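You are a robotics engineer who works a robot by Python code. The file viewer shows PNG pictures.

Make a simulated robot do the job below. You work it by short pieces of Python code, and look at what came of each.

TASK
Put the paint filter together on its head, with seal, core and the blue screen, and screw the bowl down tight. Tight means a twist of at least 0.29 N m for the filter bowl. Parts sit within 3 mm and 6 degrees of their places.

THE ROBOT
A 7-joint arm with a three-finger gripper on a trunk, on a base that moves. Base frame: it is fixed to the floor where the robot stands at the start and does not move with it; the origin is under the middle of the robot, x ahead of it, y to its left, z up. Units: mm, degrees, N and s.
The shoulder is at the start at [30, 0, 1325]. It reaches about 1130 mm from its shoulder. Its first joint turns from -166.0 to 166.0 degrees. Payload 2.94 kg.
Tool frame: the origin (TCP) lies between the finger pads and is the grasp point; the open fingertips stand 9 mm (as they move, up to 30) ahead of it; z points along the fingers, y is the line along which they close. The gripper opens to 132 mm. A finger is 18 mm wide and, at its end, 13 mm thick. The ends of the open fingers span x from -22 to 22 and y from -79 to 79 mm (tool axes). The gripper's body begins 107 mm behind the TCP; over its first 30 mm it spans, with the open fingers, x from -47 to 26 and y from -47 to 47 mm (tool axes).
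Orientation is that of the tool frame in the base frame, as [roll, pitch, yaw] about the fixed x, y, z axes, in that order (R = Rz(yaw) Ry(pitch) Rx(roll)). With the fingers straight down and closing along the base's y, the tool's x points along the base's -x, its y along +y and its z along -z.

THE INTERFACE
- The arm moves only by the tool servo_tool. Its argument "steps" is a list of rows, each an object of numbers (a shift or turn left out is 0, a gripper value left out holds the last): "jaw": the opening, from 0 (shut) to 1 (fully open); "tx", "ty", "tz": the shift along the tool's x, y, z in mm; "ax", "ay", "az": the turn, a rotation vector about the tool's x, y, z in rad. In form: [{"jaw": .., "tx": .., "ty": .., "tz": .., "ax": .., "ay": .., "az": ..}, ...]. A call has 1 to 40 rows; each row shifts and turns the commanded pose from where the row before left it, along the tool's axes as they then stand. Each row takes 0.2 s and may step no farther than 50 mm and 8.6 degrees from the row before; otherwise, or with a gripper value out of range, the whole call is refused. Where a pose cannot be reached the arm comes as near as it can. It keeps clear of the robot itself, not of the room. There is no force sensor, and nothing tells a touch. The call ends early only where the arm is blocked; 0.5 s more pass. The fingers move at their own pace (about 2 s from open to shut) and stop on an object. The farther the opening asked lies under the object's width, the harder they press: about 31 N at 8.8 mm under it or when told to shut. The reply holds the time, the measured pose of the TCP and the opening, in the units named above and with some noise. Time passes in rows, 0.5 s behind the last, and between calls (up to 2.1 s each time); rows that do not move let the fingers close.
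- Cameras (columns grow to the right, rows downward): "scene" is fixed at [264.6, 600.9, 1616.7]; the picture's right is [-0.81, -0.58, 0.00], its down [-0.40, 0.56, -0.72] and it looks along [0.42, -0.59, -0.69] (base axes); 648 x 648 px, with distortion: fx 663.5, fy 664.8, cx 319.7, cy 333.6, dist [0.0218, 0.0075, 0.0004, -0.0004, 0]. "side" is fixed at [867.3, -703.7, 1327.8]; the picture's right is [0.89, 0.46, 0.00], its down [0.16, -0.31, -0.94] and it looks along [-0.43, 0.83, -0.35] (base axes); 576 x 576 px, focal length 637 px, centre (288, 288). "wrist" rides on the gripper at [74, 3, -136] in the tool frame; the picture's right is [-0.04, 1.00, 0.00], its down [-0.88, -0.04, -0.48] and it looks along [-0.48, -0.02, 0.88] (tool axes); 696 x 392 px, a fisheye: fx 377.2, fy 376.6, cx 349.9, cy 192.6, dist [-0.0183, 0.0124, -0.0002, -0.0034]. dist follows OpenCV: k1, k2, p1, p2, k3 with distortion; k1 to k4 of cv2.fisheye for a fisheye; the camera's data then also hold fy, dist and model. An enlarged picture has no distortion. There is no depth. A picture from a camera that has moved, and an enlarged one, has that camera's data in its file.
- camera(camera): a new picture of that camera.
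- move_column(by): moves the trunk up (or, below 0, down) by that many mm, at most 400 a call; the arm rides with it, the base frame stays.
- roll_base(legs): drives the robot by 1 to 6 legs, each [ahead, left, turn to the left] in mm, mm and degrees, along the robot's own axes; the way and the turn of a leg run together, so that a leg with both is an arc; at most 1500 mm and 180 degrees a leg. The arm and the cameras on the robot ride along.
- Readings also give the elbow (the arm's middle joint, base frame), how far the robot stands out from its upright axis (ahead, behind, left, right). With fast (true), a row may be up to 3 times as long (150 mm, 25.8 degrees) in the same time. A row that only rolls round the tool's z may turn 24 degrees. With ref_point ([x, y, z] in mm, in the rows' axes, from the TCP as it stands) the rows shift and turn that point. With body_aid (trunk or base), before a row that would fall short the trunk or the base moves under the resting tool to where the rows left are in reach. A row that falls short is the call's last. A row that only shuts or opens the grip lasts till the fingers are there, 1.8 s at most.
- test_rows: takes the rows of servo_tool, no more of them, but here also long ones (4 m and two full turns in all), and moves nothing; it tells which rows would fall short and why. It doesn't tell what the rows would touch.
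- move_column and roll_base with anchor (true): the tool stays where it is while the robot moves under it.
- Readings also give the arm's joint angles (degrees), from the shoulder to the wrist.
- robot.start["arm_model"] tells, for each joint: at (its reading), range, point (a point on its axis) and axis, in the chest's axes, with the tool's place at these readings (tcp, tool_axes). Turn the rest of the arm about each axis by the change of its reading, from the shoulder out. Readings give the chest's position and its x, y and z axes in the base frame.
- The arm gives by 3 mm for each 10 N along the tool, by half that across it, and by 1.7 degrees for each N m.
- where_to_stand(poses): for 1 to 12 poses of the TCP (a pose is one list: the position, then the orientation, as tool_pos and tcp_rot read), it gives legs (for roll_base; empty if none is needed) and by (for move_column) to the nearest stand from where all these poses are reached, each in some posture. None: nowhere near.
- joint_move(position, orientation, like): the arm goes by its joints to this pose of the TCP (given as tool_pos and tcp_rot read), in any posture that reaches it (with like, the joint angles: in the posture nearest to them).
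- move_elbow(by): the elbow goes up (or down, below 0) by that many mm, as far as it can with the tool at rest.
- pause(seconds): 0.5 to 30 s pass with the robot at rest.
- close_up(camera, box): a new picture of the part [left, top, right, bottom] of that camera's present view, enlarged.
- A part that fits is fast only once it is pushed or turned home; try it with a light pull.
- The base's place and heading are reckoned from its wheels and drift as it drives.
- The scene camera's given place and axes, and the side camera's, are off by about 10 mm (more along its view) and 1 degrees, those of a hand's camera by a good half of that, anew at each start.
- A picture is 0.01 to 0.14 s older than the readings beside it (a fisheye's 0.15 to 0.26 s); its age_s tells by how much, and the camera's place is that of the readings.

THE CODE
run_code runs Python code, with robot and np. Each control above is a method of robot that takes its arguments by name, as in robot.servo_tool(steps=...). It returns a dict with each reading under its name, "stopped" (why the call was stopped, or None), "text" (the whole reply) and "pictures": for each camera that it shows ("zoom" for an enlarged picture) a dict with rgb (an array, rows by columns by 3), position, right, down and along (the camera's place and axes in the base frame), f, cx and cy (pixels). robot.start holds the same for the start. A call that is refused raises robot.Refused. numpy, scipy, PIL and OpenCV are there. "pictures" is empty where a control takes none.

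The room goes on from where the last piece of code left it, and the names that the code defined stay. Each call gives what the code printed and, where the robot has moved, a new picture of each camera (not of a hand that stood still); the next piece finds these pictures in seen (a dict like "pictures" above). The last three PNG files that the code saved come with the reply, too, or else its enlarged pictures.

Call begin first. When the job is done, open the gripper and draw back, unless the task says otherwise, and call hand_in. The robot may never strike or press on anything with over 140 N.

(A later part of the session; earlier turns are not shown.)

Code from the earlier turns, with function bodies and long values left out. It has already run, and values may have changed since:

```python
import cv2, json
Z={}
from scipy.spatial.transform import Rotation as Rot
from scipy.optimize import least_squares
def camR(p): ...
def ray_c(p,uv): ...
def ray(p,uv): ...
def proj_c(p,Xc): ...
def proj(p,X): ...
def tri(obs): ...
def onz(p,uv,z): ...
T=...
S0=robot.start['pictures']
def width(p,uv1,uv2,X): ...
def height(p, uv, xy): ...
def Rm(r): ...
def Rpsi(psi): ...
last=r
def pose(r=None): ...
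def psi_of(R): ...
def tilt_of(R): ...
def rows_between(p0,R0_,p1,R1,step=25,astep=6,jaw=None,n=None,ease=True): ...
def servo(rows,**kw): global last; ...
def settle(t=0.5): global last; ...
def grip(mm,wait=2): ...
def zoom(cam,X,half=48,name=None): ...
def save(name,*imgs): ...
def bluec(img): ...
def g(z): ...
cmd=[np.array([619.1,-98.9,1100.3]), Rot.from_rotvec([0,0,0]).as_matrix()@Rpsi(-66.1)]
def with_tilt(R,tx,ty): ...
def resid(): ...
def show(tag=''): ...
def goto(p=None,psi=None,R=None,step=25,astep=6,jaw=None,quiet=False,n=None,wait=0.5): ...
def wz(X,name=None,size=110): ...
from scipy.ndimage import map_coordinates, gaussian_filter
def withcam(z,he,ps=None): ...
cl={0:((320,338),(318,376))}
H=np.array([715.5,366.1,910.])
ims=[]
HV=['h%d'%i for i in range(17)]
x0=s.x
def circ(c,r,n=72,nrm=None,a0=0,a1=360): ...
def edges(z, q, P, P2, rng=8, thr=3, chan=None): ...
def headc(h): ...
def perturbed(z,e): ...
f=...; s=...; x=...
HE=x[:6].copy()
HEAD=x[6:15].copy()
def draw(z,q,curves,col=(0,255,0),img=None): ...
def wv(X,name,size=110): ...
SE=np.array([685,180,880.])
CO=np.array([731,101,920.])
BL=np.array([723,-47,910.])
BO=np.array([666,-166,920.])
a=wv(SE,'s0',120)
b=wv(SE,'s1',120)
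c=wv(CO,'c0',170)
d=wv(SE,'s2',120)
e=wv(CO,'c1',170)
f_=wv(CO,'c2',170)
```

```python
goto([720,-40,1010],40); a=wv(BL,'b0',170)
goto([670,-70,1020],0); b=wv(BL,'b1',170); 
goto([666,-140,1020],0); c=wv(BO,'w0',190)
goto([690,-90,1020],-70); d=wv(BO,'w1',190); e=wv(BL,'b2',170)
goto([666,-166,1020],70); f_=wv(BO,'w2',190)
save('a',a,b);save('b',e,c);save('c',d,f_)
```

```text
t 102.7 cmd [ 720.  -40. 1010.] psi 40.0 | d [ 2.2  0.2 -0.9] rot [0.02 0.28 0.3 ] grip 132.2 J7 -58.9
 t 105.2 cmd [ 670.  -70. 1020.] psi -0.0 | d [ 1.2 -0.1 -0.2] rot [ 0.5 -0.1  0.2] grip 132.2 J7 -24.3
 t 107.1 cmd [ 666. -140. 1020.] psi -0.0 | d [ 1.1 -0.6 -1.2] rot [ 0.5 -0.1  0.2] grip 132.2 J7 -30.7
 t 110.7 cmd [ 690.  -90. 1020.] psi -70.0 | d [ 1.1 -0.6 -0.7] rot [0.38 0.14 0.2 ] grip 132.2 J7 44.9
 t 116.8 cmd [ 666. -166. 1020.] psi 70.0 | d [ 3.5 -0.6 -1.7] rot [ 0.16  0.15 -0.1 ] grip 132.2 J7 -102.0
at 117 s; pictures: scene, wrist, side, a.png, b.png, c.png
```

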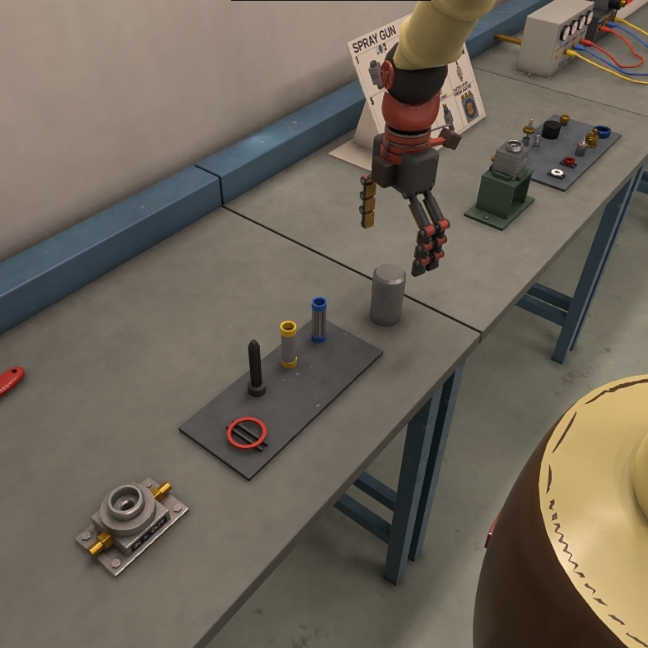

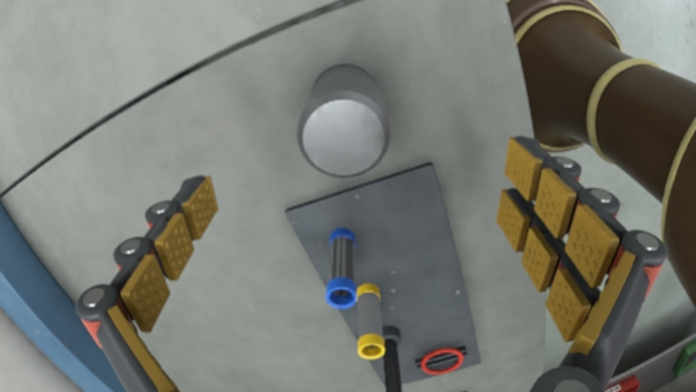

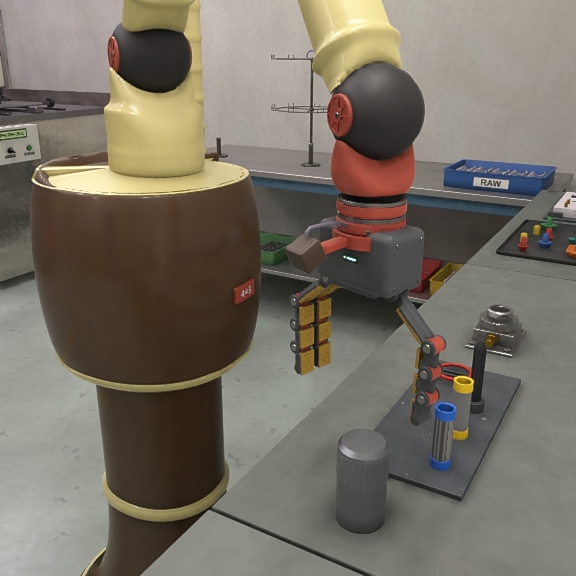

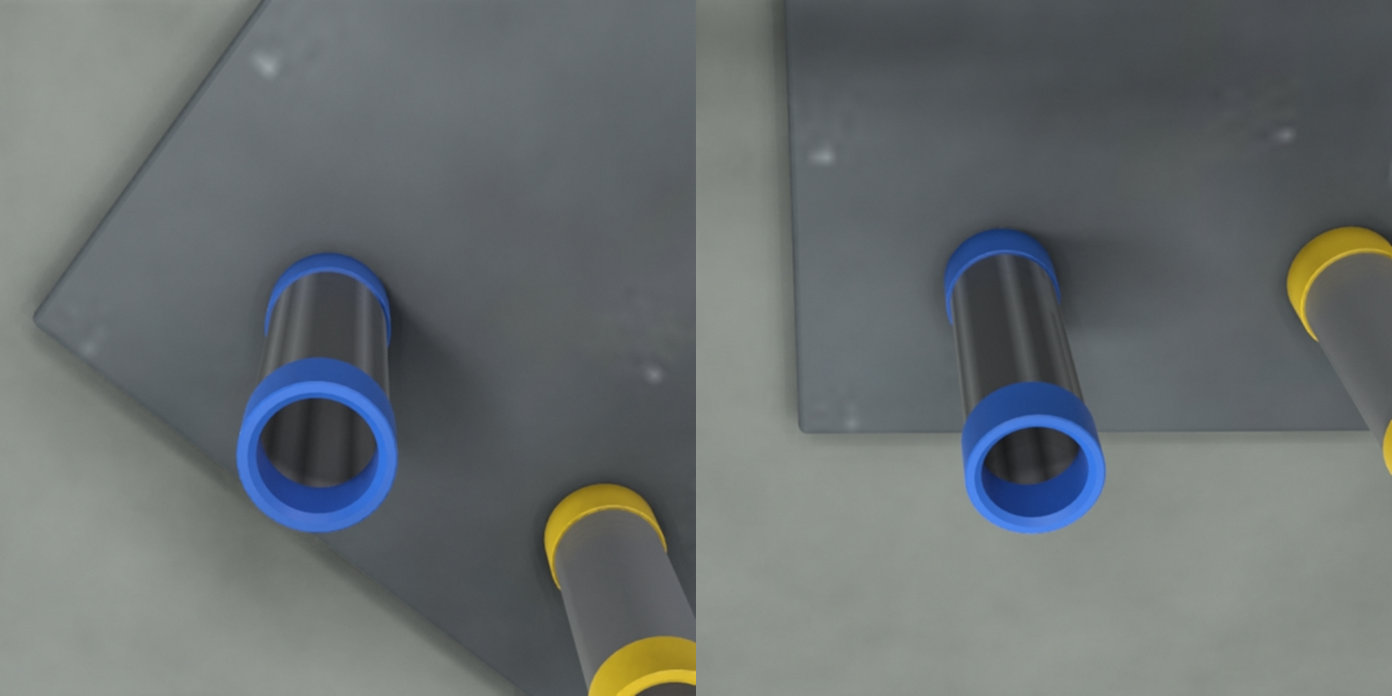

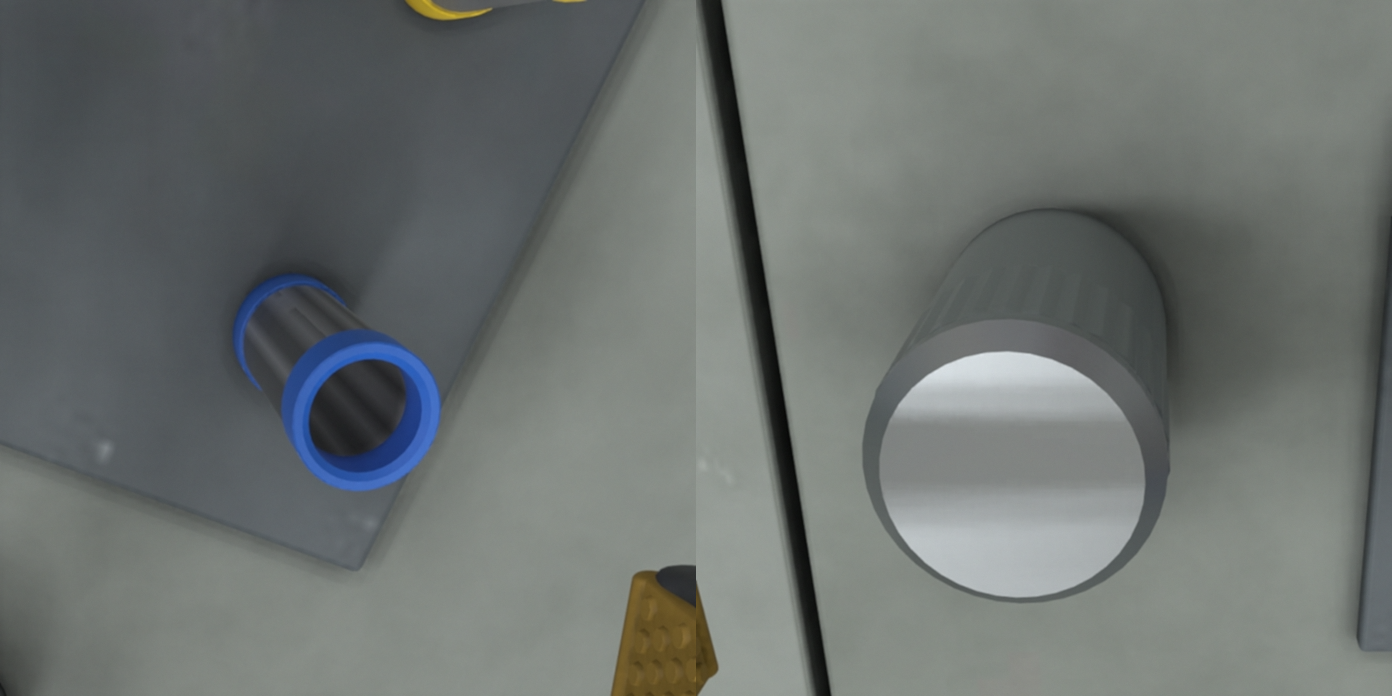

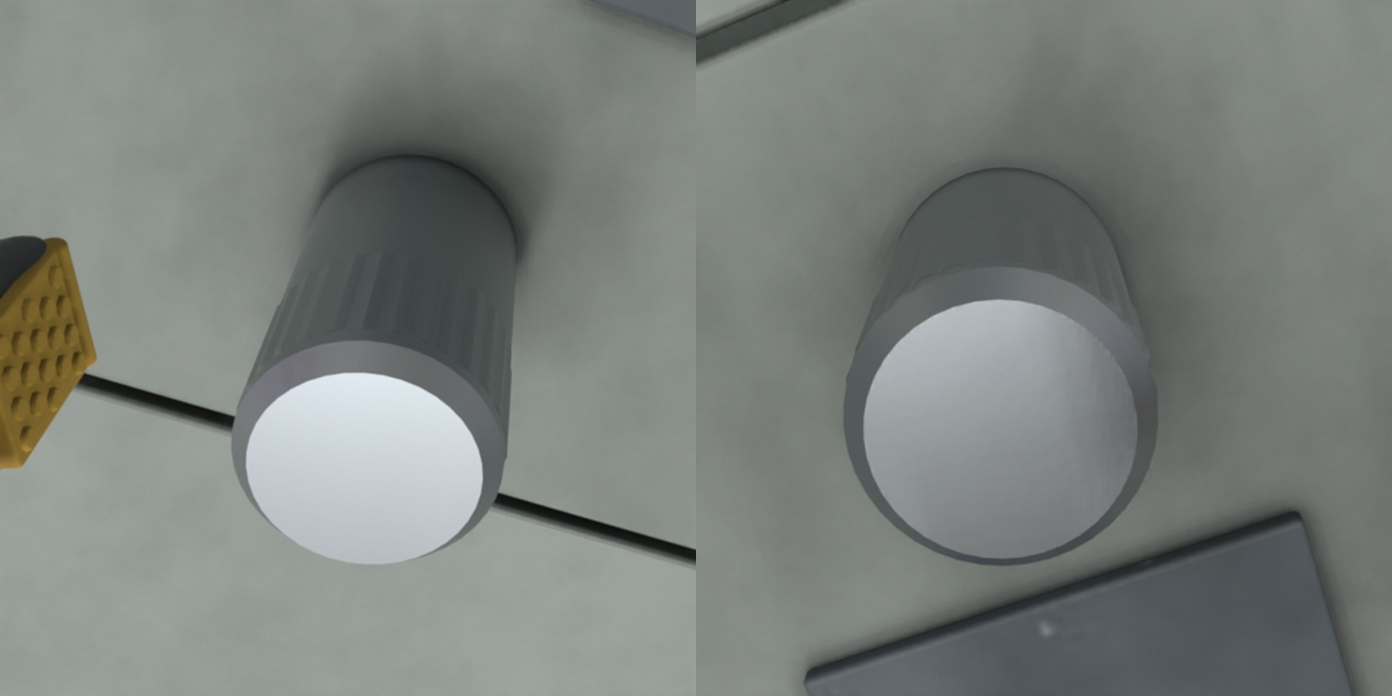

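```python
def V(*a): return tri([(Z[k],uv) for k,uv in a])
P_={}
for nm,a in dict(
 seal=[('s0',(334,375)),('s1',(319,354)),('s2',(353,395))],
 coretop=[('c0',(322,502)),('c1',(373,519)),('c2',(330,509))],
 holder=[('c0',(411,221)),('c1',(338,267)),('c2',(339,312))],
 blue=[('b0',(317,455)),('b1',(339,474)),('b2',(365,417))],
 bowl=[('w0',(316,474)),('w1',(364,468)),('w2',(304,428))],
 traycorner=[('b0',(35,320)),('b1',(104,432)),('b2',(361,569))],
 spot=[('b0',(266,65)),('b1',(126,156)),('b2',(104,450))],
 spot2=[('c0',(507,170)),('c1',(347,139)),('c2',(441,339))],
 rail1=[('s0',(283,119)),('s1',(276,126)),('s2',(143,270))],
 rail2=[('s0',(304,600)),('s1',(279,541)),('s2',(583,433))],
 ).items():
    X,e=V(*a);P_[nm]=X;print(nm,X,e)
def fitcirc(keys,c,r,rngs=(10,6,4),fixr=False,chan=None):
    x=np.r_[c,r]
    for rng in rngs:
        E=[edges(Z[k],Z[k],circ(x[:3],x[3]),None,rng,chan=chan) for k in keys]
        def f(x):
            return np.r_[np.concatenate([((proj(Z[k],circ(x[:3],x[3]))-e)*nn).sum(1)[ok] for k,(e,nn,ok) in zip(keys,E)]),(x[3]-r)*(1000 if fixr else 0)]
        s=least_squares(f,x,loss='soft_l1');x=s.x
    return x,np.abs(s.fun).mean()
print(fitcirc(['s0','s1','s2'],P_['seal'],27.3,chan=[1,0,0]),fitcirc(['s0','s1','s2'],P_['seal'],22.5,chan=[1,0,0]))
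print(fitcirc(['w0','w1','w2'],P_['bowl'],23))
for k in ['s0','s1','s2']: print(k,fitcirc([k],P_['seal'],27.4,fixr=True,chan=[1,0,0]))
```

```text
seal [686.36 176.87 878.89] [0.24 0.5  0.71]
coretop [733.71 100.19 971.74] [0.76 0.26 0.96]
holder [733.41  99.97 883.28] [0.59 0.33 0.69]
blue [726.44 -49.91 948.08] [0.26 0.43 0.37]
bowl [ 671.68 -171.36  957.06] [0.47 0.18 0.41]
traycorner [764.87 -96.16 865.78] [0.64 1.05 0.59]
spot [696.92 -86.84 868.05] [0.31 0.75 0.52]
spot2 [728.36 122.62 870.14] [0.8  0.5  0.93]
rail1 [653.95 175.63 869.74] [3.81 4.07 7.84]
rail2 [722.39 172.9  869.9 ] [4.15 4.25 8.35]
(array([686.57, 176.67, 880.75,  27.45]), np.float64(1.2550185104037062)) (array([686.63, 176.58, 880.72,  22.53]), np.float64(1.1888269597708974))
(array([ 671.97, -170.69,  959.18,   22.88]), np.float64(1.1993615885007538))
s0 (array([686.9 , 176.72, 881.1 ,  27.4 ]), np.float64(0.2282100715427965))
s1 (array([686.69, 176.33, 880.41,  27.4 ]), np.float64(0.16969192428236016))
s2 (array([686.39, 176.93, 880.99,  27.4 ]), np.float64(0.2249501497045466))
at 117 s; pictures: none, as the robot has not moved
```

```python
SEAL=np.array([686.6,176.7,880.8]);CORE=np.array([733.6,100.1,972]);BLUE=np.array([726.4,-49.9,948.3]);BOWL=np.array([671.9,-170.8,958.7])
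# register the fixed cameras
W_={'neck':np.array([715.26,365.97,920.25]),'coretop':CORE,'bluetop':BLUE,'bowltop':BOWL,'seal':SEAL}
FC={}
def fixcam(z,cam,e=None):
    e=FC[cam] if e is None else e
    q=dict(z); Rc=Rot.from_rotvec(np.radians(e[3:])).as_matrix()@camR(S0[cam]); q['position']=S0[cam]['position']+e[:3]; q['right'],q['down'],q['along']=Rc.T; return q
for j,cam in enumerate(['scene','side']):
    def f(e): return np.r_[np.concatenate([(proj(fixcam(T[k][j][0],cam,e),W_[k])[0]-T[k][j][1])/2 for k in W_]),e[:3]/12,e[3:]/1]
    s=least_squares(f,np.zeros(6)); FC[cam]=s.x; print(cam,s.x,s.fun[:10]*2)
def fz(cam,X,name=None,half=None):
    half=half or (54 if cam=='scene' else 48)
    pic=fixcam(S0[cam],cam); u,v=proj(pic,X)[0]; Hh,W=pic['rgb'].shape[:2]
    u=np.clip(u,half,W-half); v=np.clip(v,half,Hh-half)
    z=robot.close_up(camera=cam,box=[int(round(u-half)),int(round(v-half)),int(round(u+half)),int(round(v+half))])['pictures']['zoom']
    z=fixcam(z,cam); z['pose']=(cmd[0].copy(),cmd[1].copy())
    if name: Z[name]=z
    return z
goto([686.6,176.7,1030],0,jaw=68/132)
goto([686.6,176.7,930],0,step=15)
a=wv(SEAL,'s3',220); b=fz('scene',SEAL+[0,0,12],'t0'); c=fz('side',SEAL+[0,0,12],'t1')
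print(fitcirc(['s3'],SEAL,27.4,fixr=True,chan=[1,0,0]))
save('a',a);save('b',b,c)
```

```text
scene [ 3.68  1.27 12.29 -0.98  0.72  0.31] [-0.77  0.28 -0.27 -0.63  0.96  2.76 -0.67 -1.67  1.02 -1.17]
side [-0.3  -5.07 10.35  0.04  0.28  0.2 ] [ 0.33 -1.64  0.32 -0.99 -0.81  1.91  0.72 -1.65 -0.67  2.46]
 t 121.6 cmd [ 686.6  176.7 1030. ] psi -0.0 | d [ 2.2 -0.2 -0.4] rot [0.3 0.  0.2] grip 67.5 J7 2.0
 t 124.3 cmd [686.6 176.7 930. ] psi -0.0 | d [ 1.8 -0.2 -1.3] rot [0.3 0.  0.2] grip 67.5 J7 1.7
(array([686.54, 177.56, 881.33,  27.4 ]), np.float64(0.27449538338761187))
at 124 s; pictures: scene, wrist, side, a.png, b.png
```

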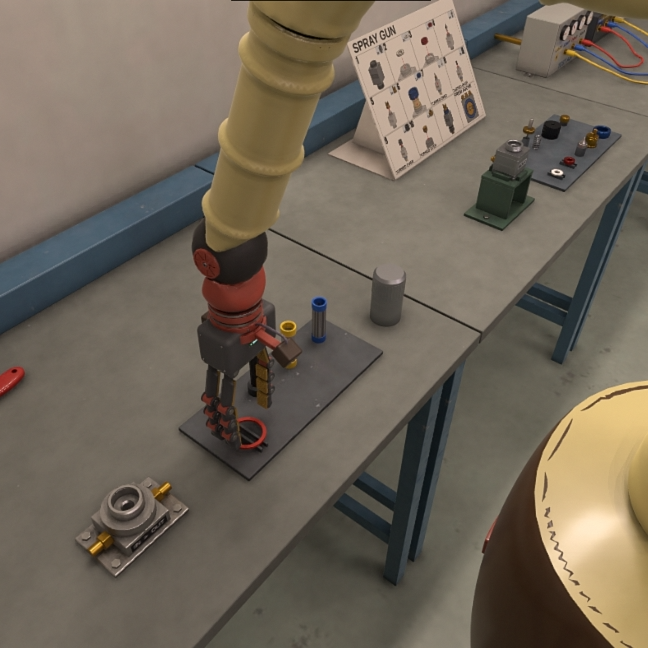

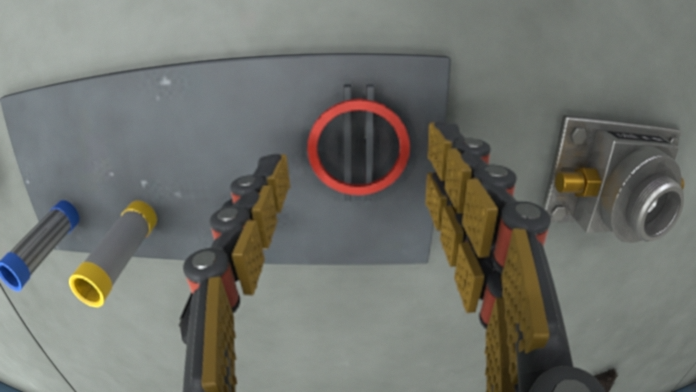

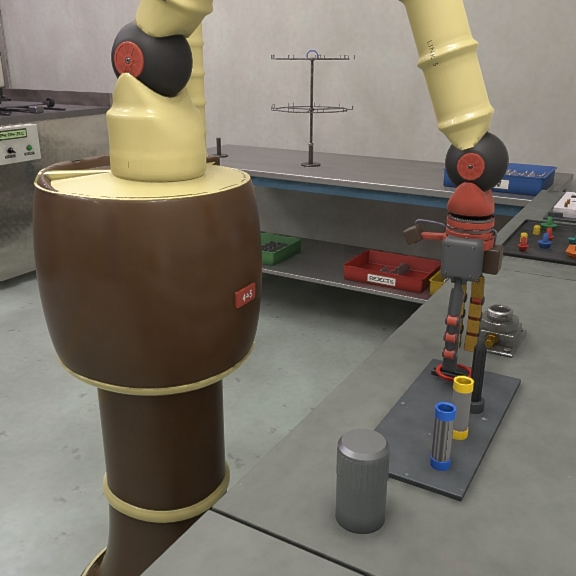

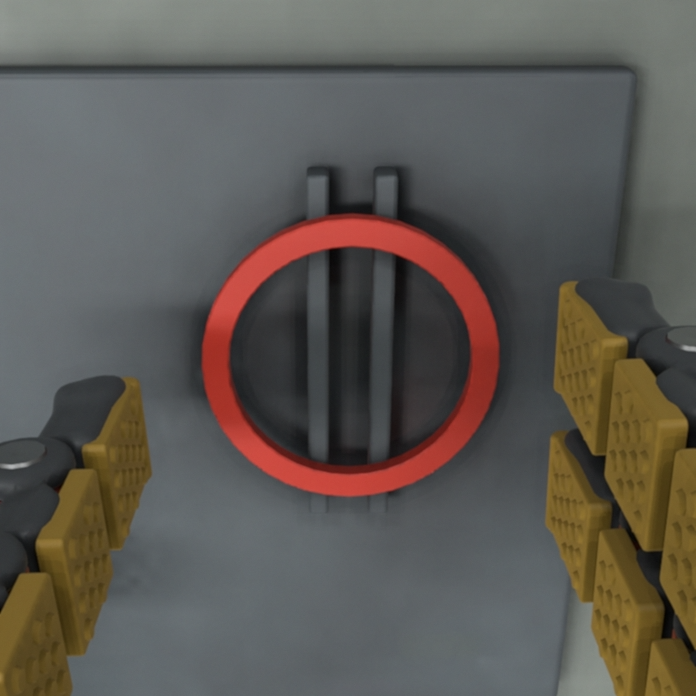

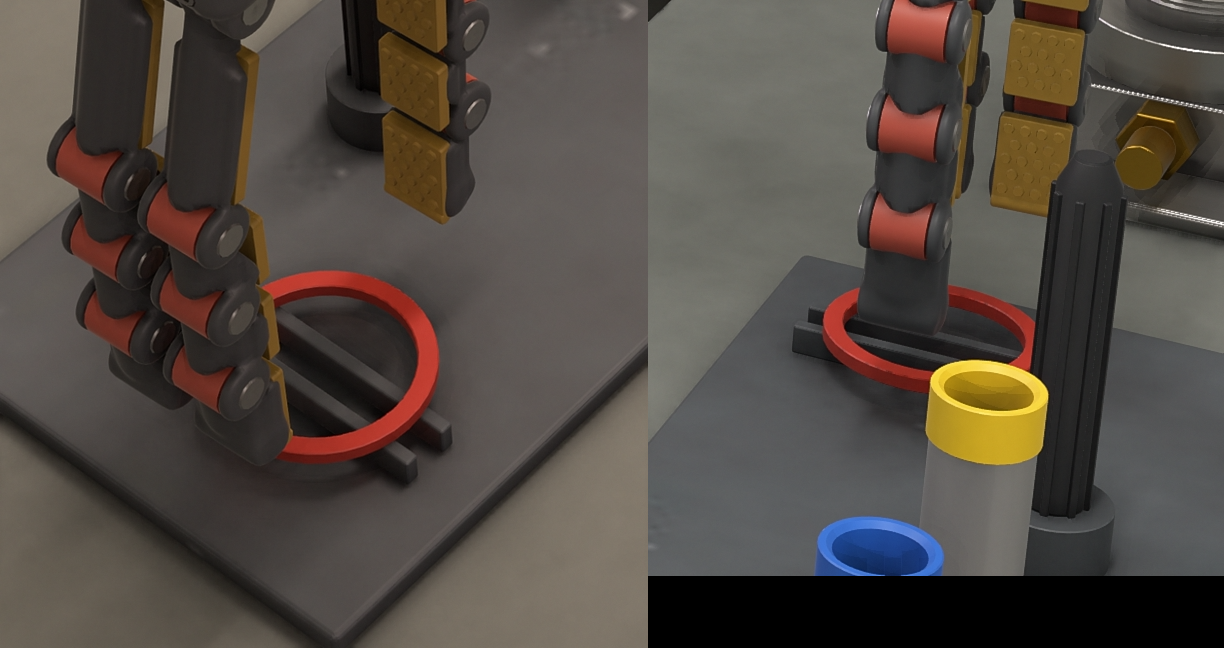

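```python
def intool(X,ps=None):
    p,R=ps or cmd; return R.T@(np.array(X)-p)
for nm,a in dict(th1=[('s3',(136,378)),('t0',(443,223))],th2=[('s3',(152,470)),('t0',(386,190))],f2n=[('s3',(552,435)),('t1',(343,205))],f2f=[('s3',(546,523)),('t1',(404,216))],f1n=[('s3',(562,284)),('t0',(291,440))],
  rail=[('s3',(318,176)),('t0',(443,433))],railb=[('s3',(386,176)),('t0',(408,464))],corner=[('s3',(636,72)),('t1',(157,256))]).items():
    X,e=V(*a);print(nm,X,intool(X),e)
print(fitcirc(['t0'],SEAL,27.4,fixr=True,chan=[1,0,0]))
save('a',draw(Z['t0'],Z['t0'],[circ(SEAL,27.4),circ(SEAL-[0,0,3.5],27.4)]),draw(Z['t1'],Z['t1'],[circ(SEAL,27.4),circ(SEAL-[0,0,3.5],27.4)]))
```

```text
th1 [677.51 142.5  904.29] [  9.09 -34.2   25.71] [0.11 0.11]
th2 [694.2  143.25 905.12] [ -7.6  -33.45  24.88] [0.02 0.02]
f2n [691.39 210.95 902.82] [-4.79 34.25 27.18] [0.27 0.27]
f2f [707.49 210.39 903.8 ] [-20.89  33.69  26.2 ] [0.8 0.8]
f1n [665.31 211.19 902.62] [21.29 34.49 27.38] [0.05 0.05]
rail [653.35 173.22 874.66] [33.25 -3.48 55.34] [0.12 0.12]
railb [653.92 185.16 874.95] [32.68  8.46 55.05] [0.23 0.23]
corner [639.59 229.03 868.  ] [47.01 52.33 62.  ] [0.15 0.15]
(array([687.99, 175.95, 878.29,  27.4 ]), np.float64(0.44428700674609173))
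at 124 s; pictures: a.png
```

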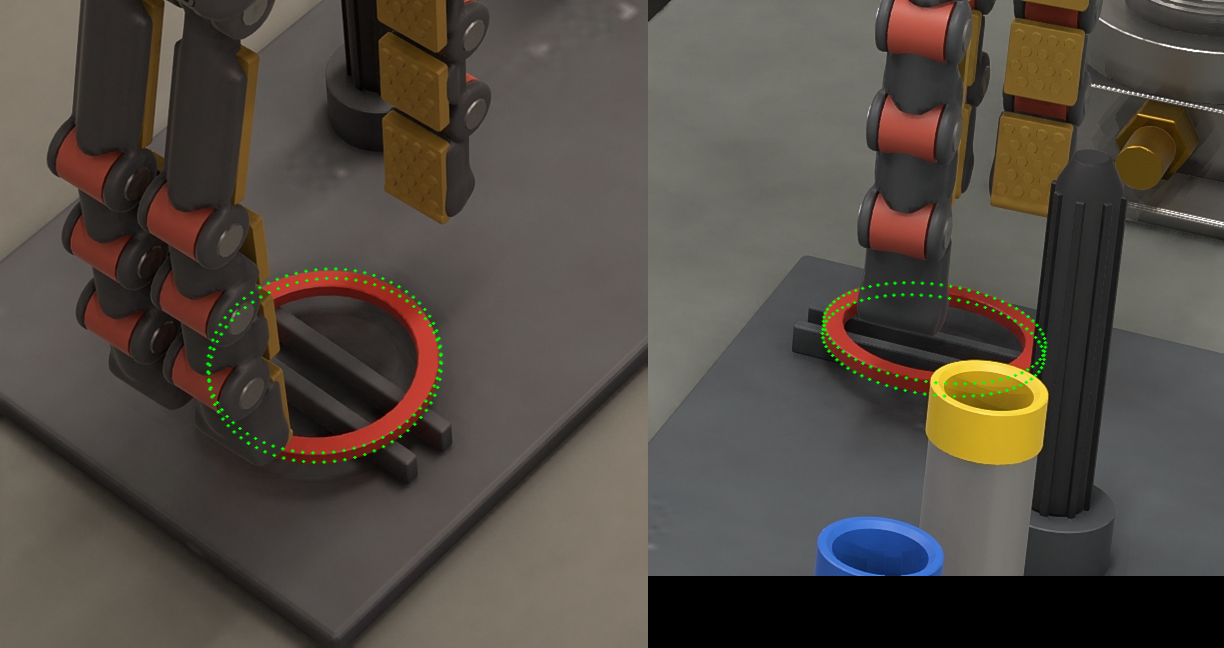

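```python
goto([686.6,177.4,903.5],0,step=8)
grip(60,2)
a=wv(SEAL,'s4',220); print(fitcirc(['s4'],SEAL,27.4,fixr=True,chan=[1,0,0]))
grip(56,2); grip(50,4); show()
a=wv(SEAL,'s5',220); b=fz('scene',SEAL+[0,0,12],'t0'); c=fz('side',SEAL+[0,0,12],'t1')
save('a',Z['s4'],a);save('b',b,c)
```

```text
t 126.2 cmd [686.6 177.4 903.5] psi -0.0 | d [ 1.5 -0.7  0. ] rot [0.3 0.  0.2] grip 67.5 J7 1.7
grip 60.3
(array([686.52, 177.57, 881.42,  27.4 ]), np.float64(0.26602755460552463))
grip 55.7
grip 53.8
 t 131.8 cmd [686.6 177.4 903.5] psi -0.0 | d [ 1.3 -1.   0.2] rot [ 0.3 -0.1  0.2] grip 53.8 J7 1.6
at 132 s; pictures: scene, wrist, side, a.png, b.png
```

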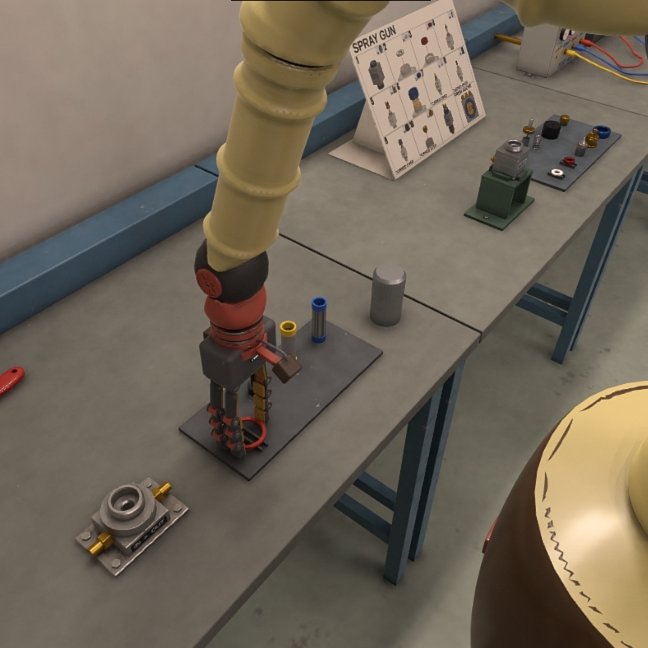

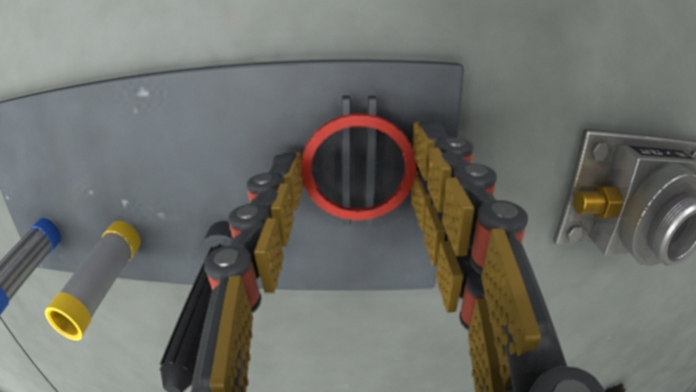

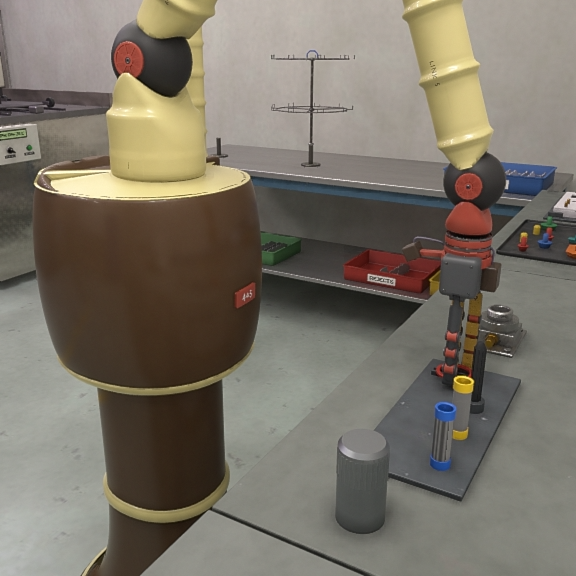

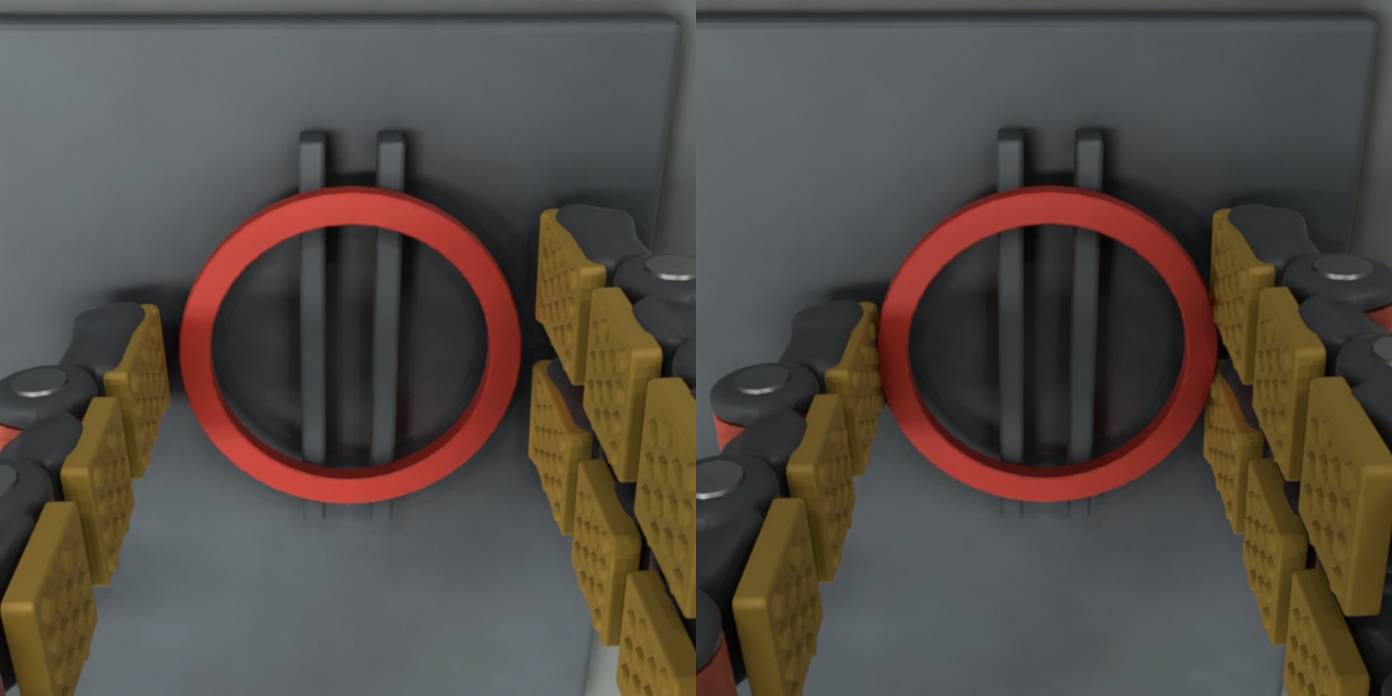

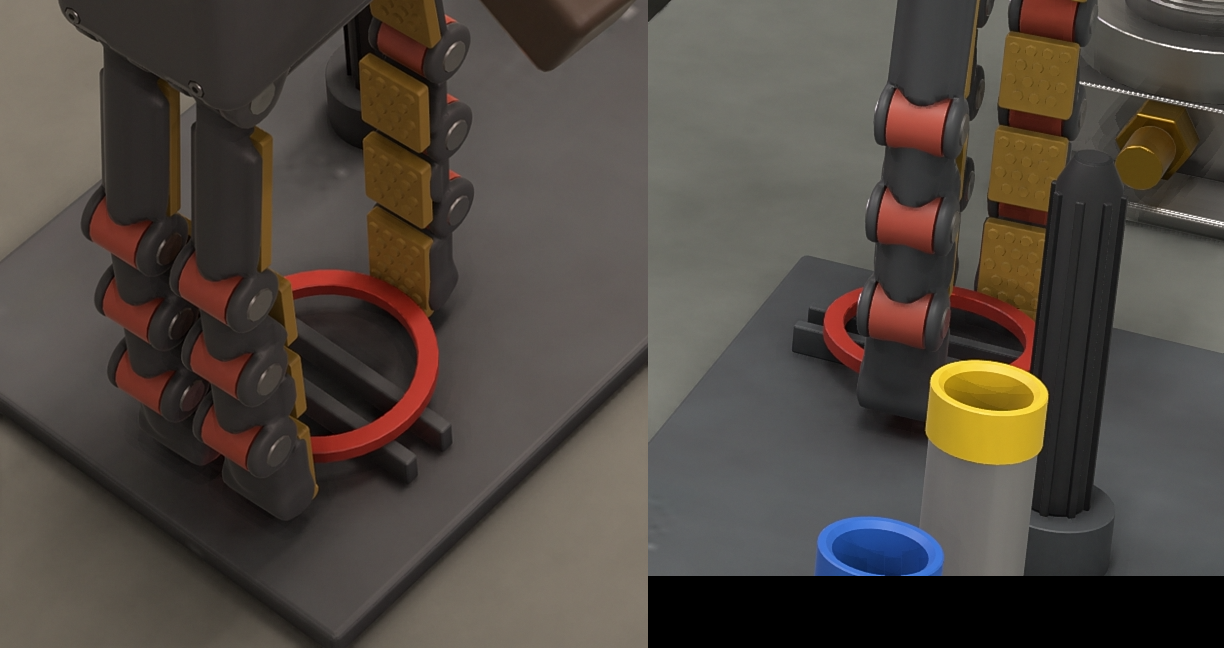

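```python
print(intool(fitcirc(['s5'],SEAL,27.4,fixr=True,chan=[1,0,0])[0][:3]))
goto([686.6,177.4,920],0,step=5)
goto([686.6,177.4,975],0,step=15)
a=wv(cmd[0]-[0,0,22],'s6',220); print(intool(fitcirc(['s6'],cmd[0]-[0,0,22],27.4,fixr=True,chan=[1,0,0])[0][:3]))
NECK=np.array([715.26,365.97,920.25])
goto([715.3,366,975],0,step=20)
goto([715.3,366,956],0,step=6)
b=wv(NECK,'s7',200)
xs=fitcirc(['s7'],cmd[0]-[0,0,22],27.4,fixr=True,chan=[1,0,0]); print(xs,intool(xs[0][:3]))
def fithead(k,use=(0,1,2,3),rngs=(8,5,3),mask=None):
    d=np.zeros(3); z=Z[k]; cs=[circ(c,r) for i,(c,r) in enumerate(headc(HEAD)) if i in use]
    for rng in rngs:
        E=[edges(z,z,P+d,None,rng) for P in cs]
        def f(d):
            r=np.concatenate([((proj(z,P+d)-e)*nn).sum(1)[ok] for P,(e,nn,ok) in zip(cs,E)])
            return np.r_[r,d[2]/1.0]
        s=least_squares(f,d,loss='cauchy');d=s.x
    return NECK+d,np.median(np.abs(s.fun))
print(fithead('s7',(0,1,2)))
c=fz('scene',NECK+[0,0,5],'t0'); d=fz('side',NECK+[0,0,5],'t1')
save('a',a,b);save('b',c,d)
```

```text
[-0.03  0.33 22.66]
 t 133.7 cmd [686.6 177.4 920. ] psi -0.0 | d [ 1.9 -1.4  0.1] rot [ 0.2 -0.1  0.2] grip 53.8 J7 1.8
 t 135.9 cmd [686.6 177.4 975. ] psi -0.0 | d [ 1.7 -0.4 -0.9] rot [ 0.2 -0.1  0.2] grip 53.8 J7 1.9
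[ 1.35  0.32 20.75]
 t 139.1 cmd [715.3 366.  975. ] psi -0.0 | d [ 1.2 -0.2 -2. ] rot [ 0.2 -0.1  0.2] grip 53.8 J7 20.5
 t 141.3 cmd [715.3 366.  956. ] psi -0.0 | d [-0.2 -1.2 -0.8] rot [ 0.2 -0.1  0.2] grip 53.8 J7 20.4
(array([715.44, 366.24, 933.09,  27.4 ]), np.float64(0.9034099405288463)) [-0.14  0.24 22.91]
(array([714.74, 366.33, 921.26]), np.float64(0.018190453751710037))
at 141 s; pictures: scene, wrist, side, a.png, b.png
```

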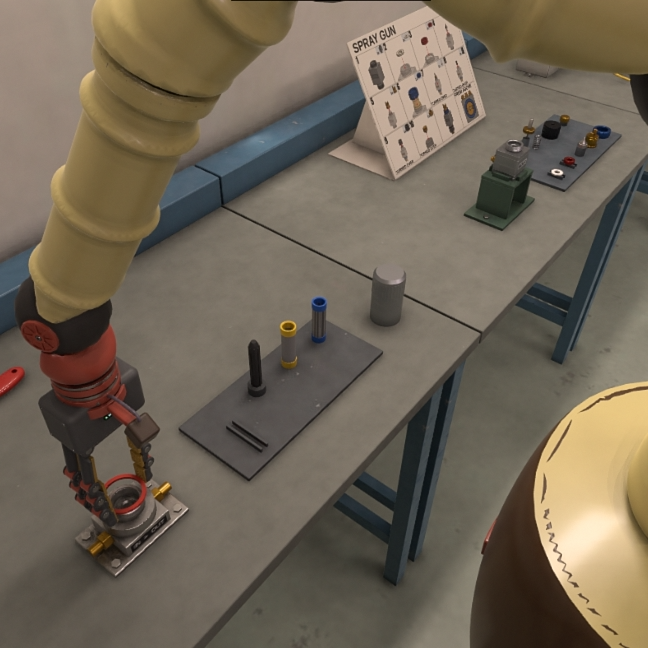

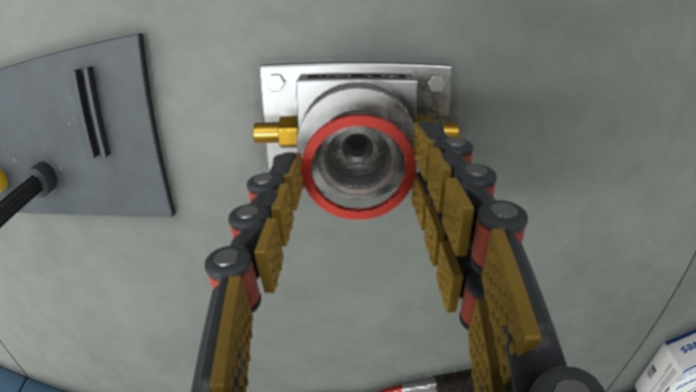

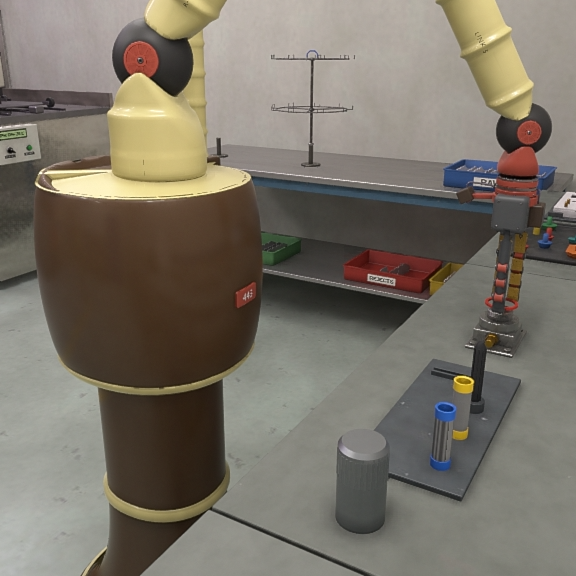

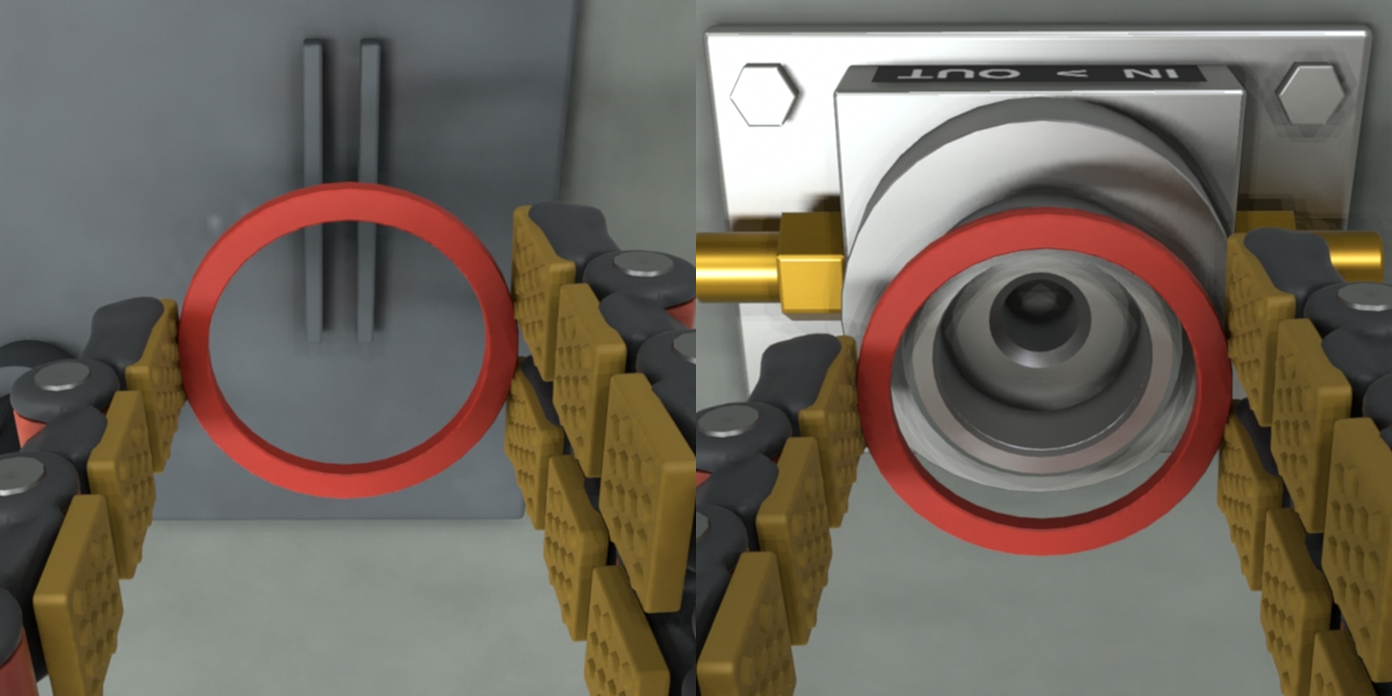

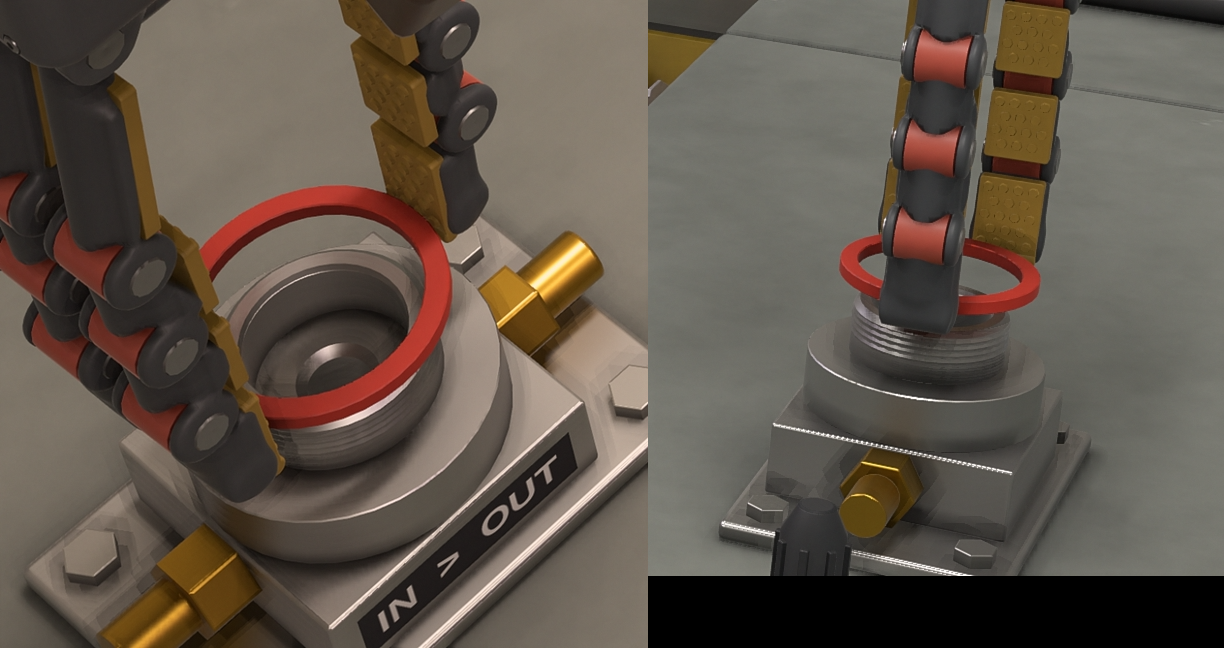

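```python
def sealchk(k):
    z=wv(cmd[0]-[0,0,28],k,200)
    xs=fitcirc([k],cmd[0]+cmd[1]@[0,0.3,22.7],27.4,rngs=(5,4,3),fixr=True,chan=[1,-1,0]); print('ring',xs,intool(xs[0][:3]),'head',fithead(k,(0,1,2)))
    return z
goto([714.7,366.0,949.5],0,step=3); a=sealchk('s8')
goto([714.7,366.0,943],0,step=1.5); b=sealchk('s9')
c=fz('scene',NECK+[0,0,5],'t0'); d=fz('side',NECK+[0,0,5],'t1')
save('a',a,b);save('b',c,d)
```

```text
t 143.0 cmd [714.7 366.  949.5] psi -0.0 | d [-0.9 -0.8  0.2] rot [ 0.2 -0.1  0.2] grip 53.8 J7 20.5
ring (array([714.72, 366.28, 926.77,  27.4 ]), np.float64(0.43927115516380955)) [-0.02  0.28 22.73] head (array([714.59, 366.04, 920.57]), np.float64(0.01891672316200929))
 t 145.1 cmd [714.7 366.  943. ] psi -0.0 | d [ 1.7  0.2 -0.6] rot [ 0.2 -0.1  0.2] grip 53.8 J7 20.4
ring (array([714.71, 366.29, 920.3 ,  27.4 ]), np.float64(0.4382115704278204)) [-0.01  0.29 22.7 ] head (array([714.47, 366.35, 920.62]), np.float64(0.008256458283289697))
at 145 s; pictures: scene, wrist, side, a.png, b.png
```

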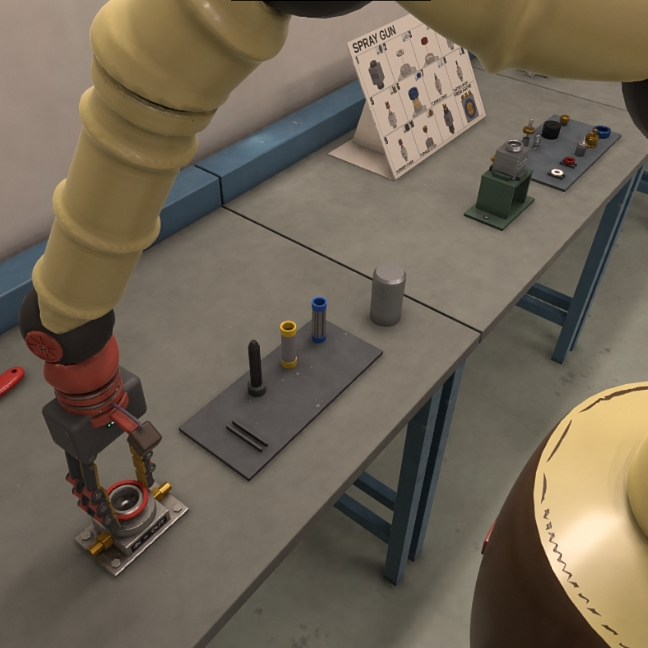

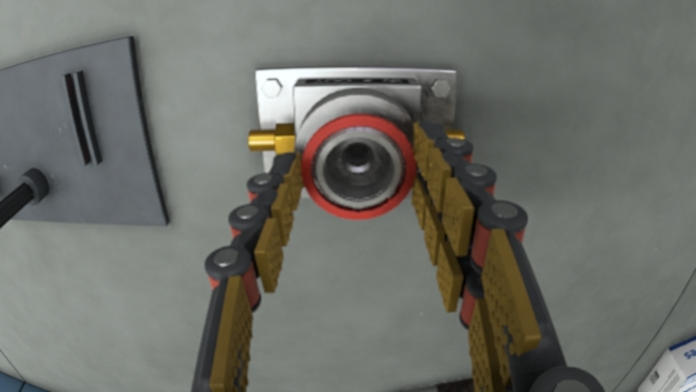

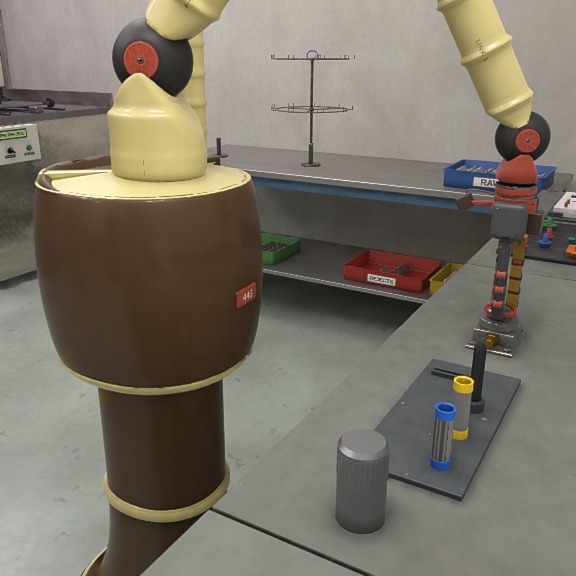

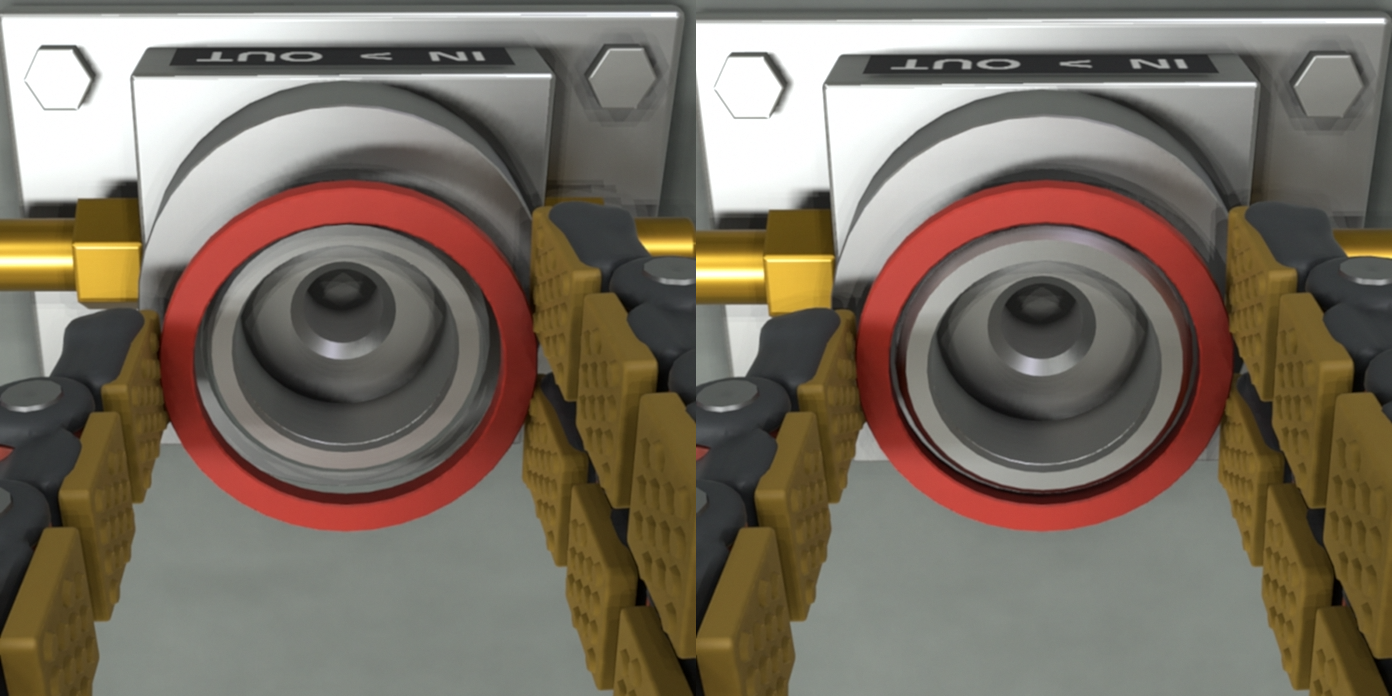

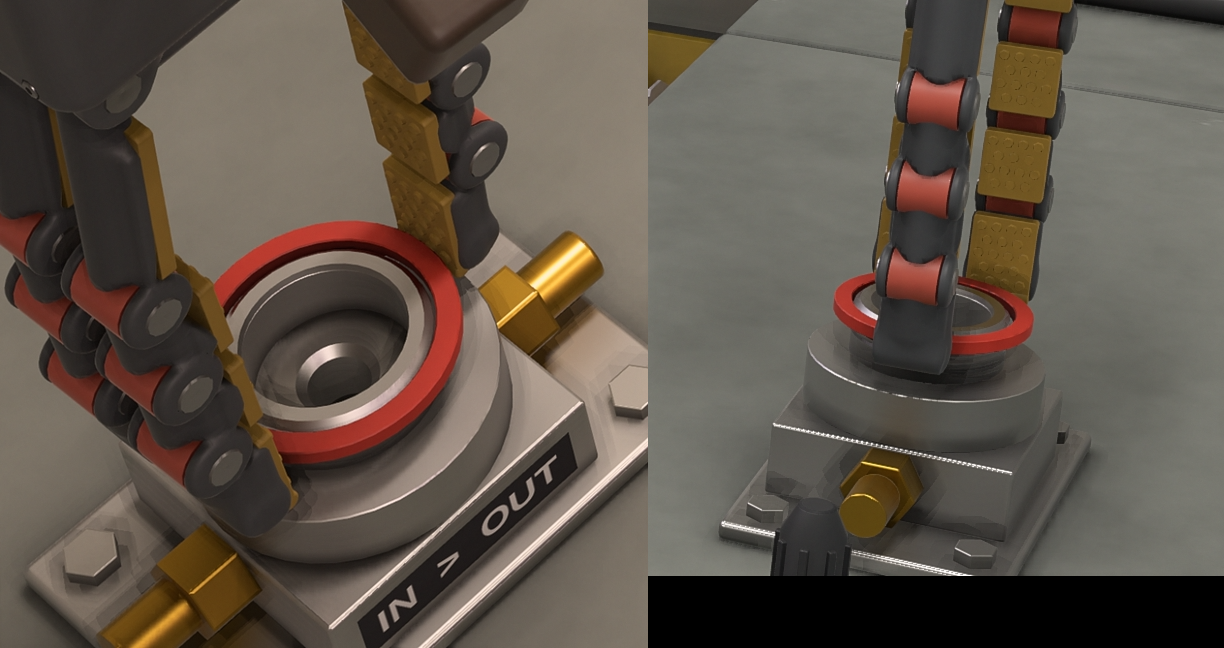

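```python
goto([714.5,366.05,934.5],0,step=1.5); a=sealchk('s8')
grip(62,3)
b=wv(NECK,'s9',200)
goto([714.5,366.05,985],0,step=10)
c=fz('scene',NECK,'t0'); d=fz('side',NECK,'t1'); e=wv(NECK,'s10',150)
print(fithead('s10'), fitcirc(['s10'],[714.6,366,908.2],27.4,fixr=True,chan=[1,-1,0]))
save('a',a,e);save('b',c,d)
```

```text
t 147.7 cmd [714.5  366.05 934.5 ] psi -0.0 | d [ 0.2  -0.05  0.2 ] rot [ 0.2 -0.1  0.2] grip 53.8 J7 20.4
ring (array([714.43, 366.37, 911.97,  27.4 ]), np.float64(0.43678944442228607)) [ 0.07  0.32 22.53] head (array([714.89, 366.41, 921.04]), np.float64(0.024129677659515257))
grip 62.2
 t 152.0 cmd [714.5  366.05 985.  ] psi -0.0 | d [ 0.8  -0.35 -1.4 ] rot [0.2 0.  0.2] grip 62.2 J7 20.6
(array([714.69, 365.81, 921.  ]), np.float64(0.016275779698184292)) (array([714.36, 365.66, 909.34,  27.4 ]), np.float64(0.3059701374721682))
at 152 s; pictures: scene, wrist, side, a.png, b.png
```

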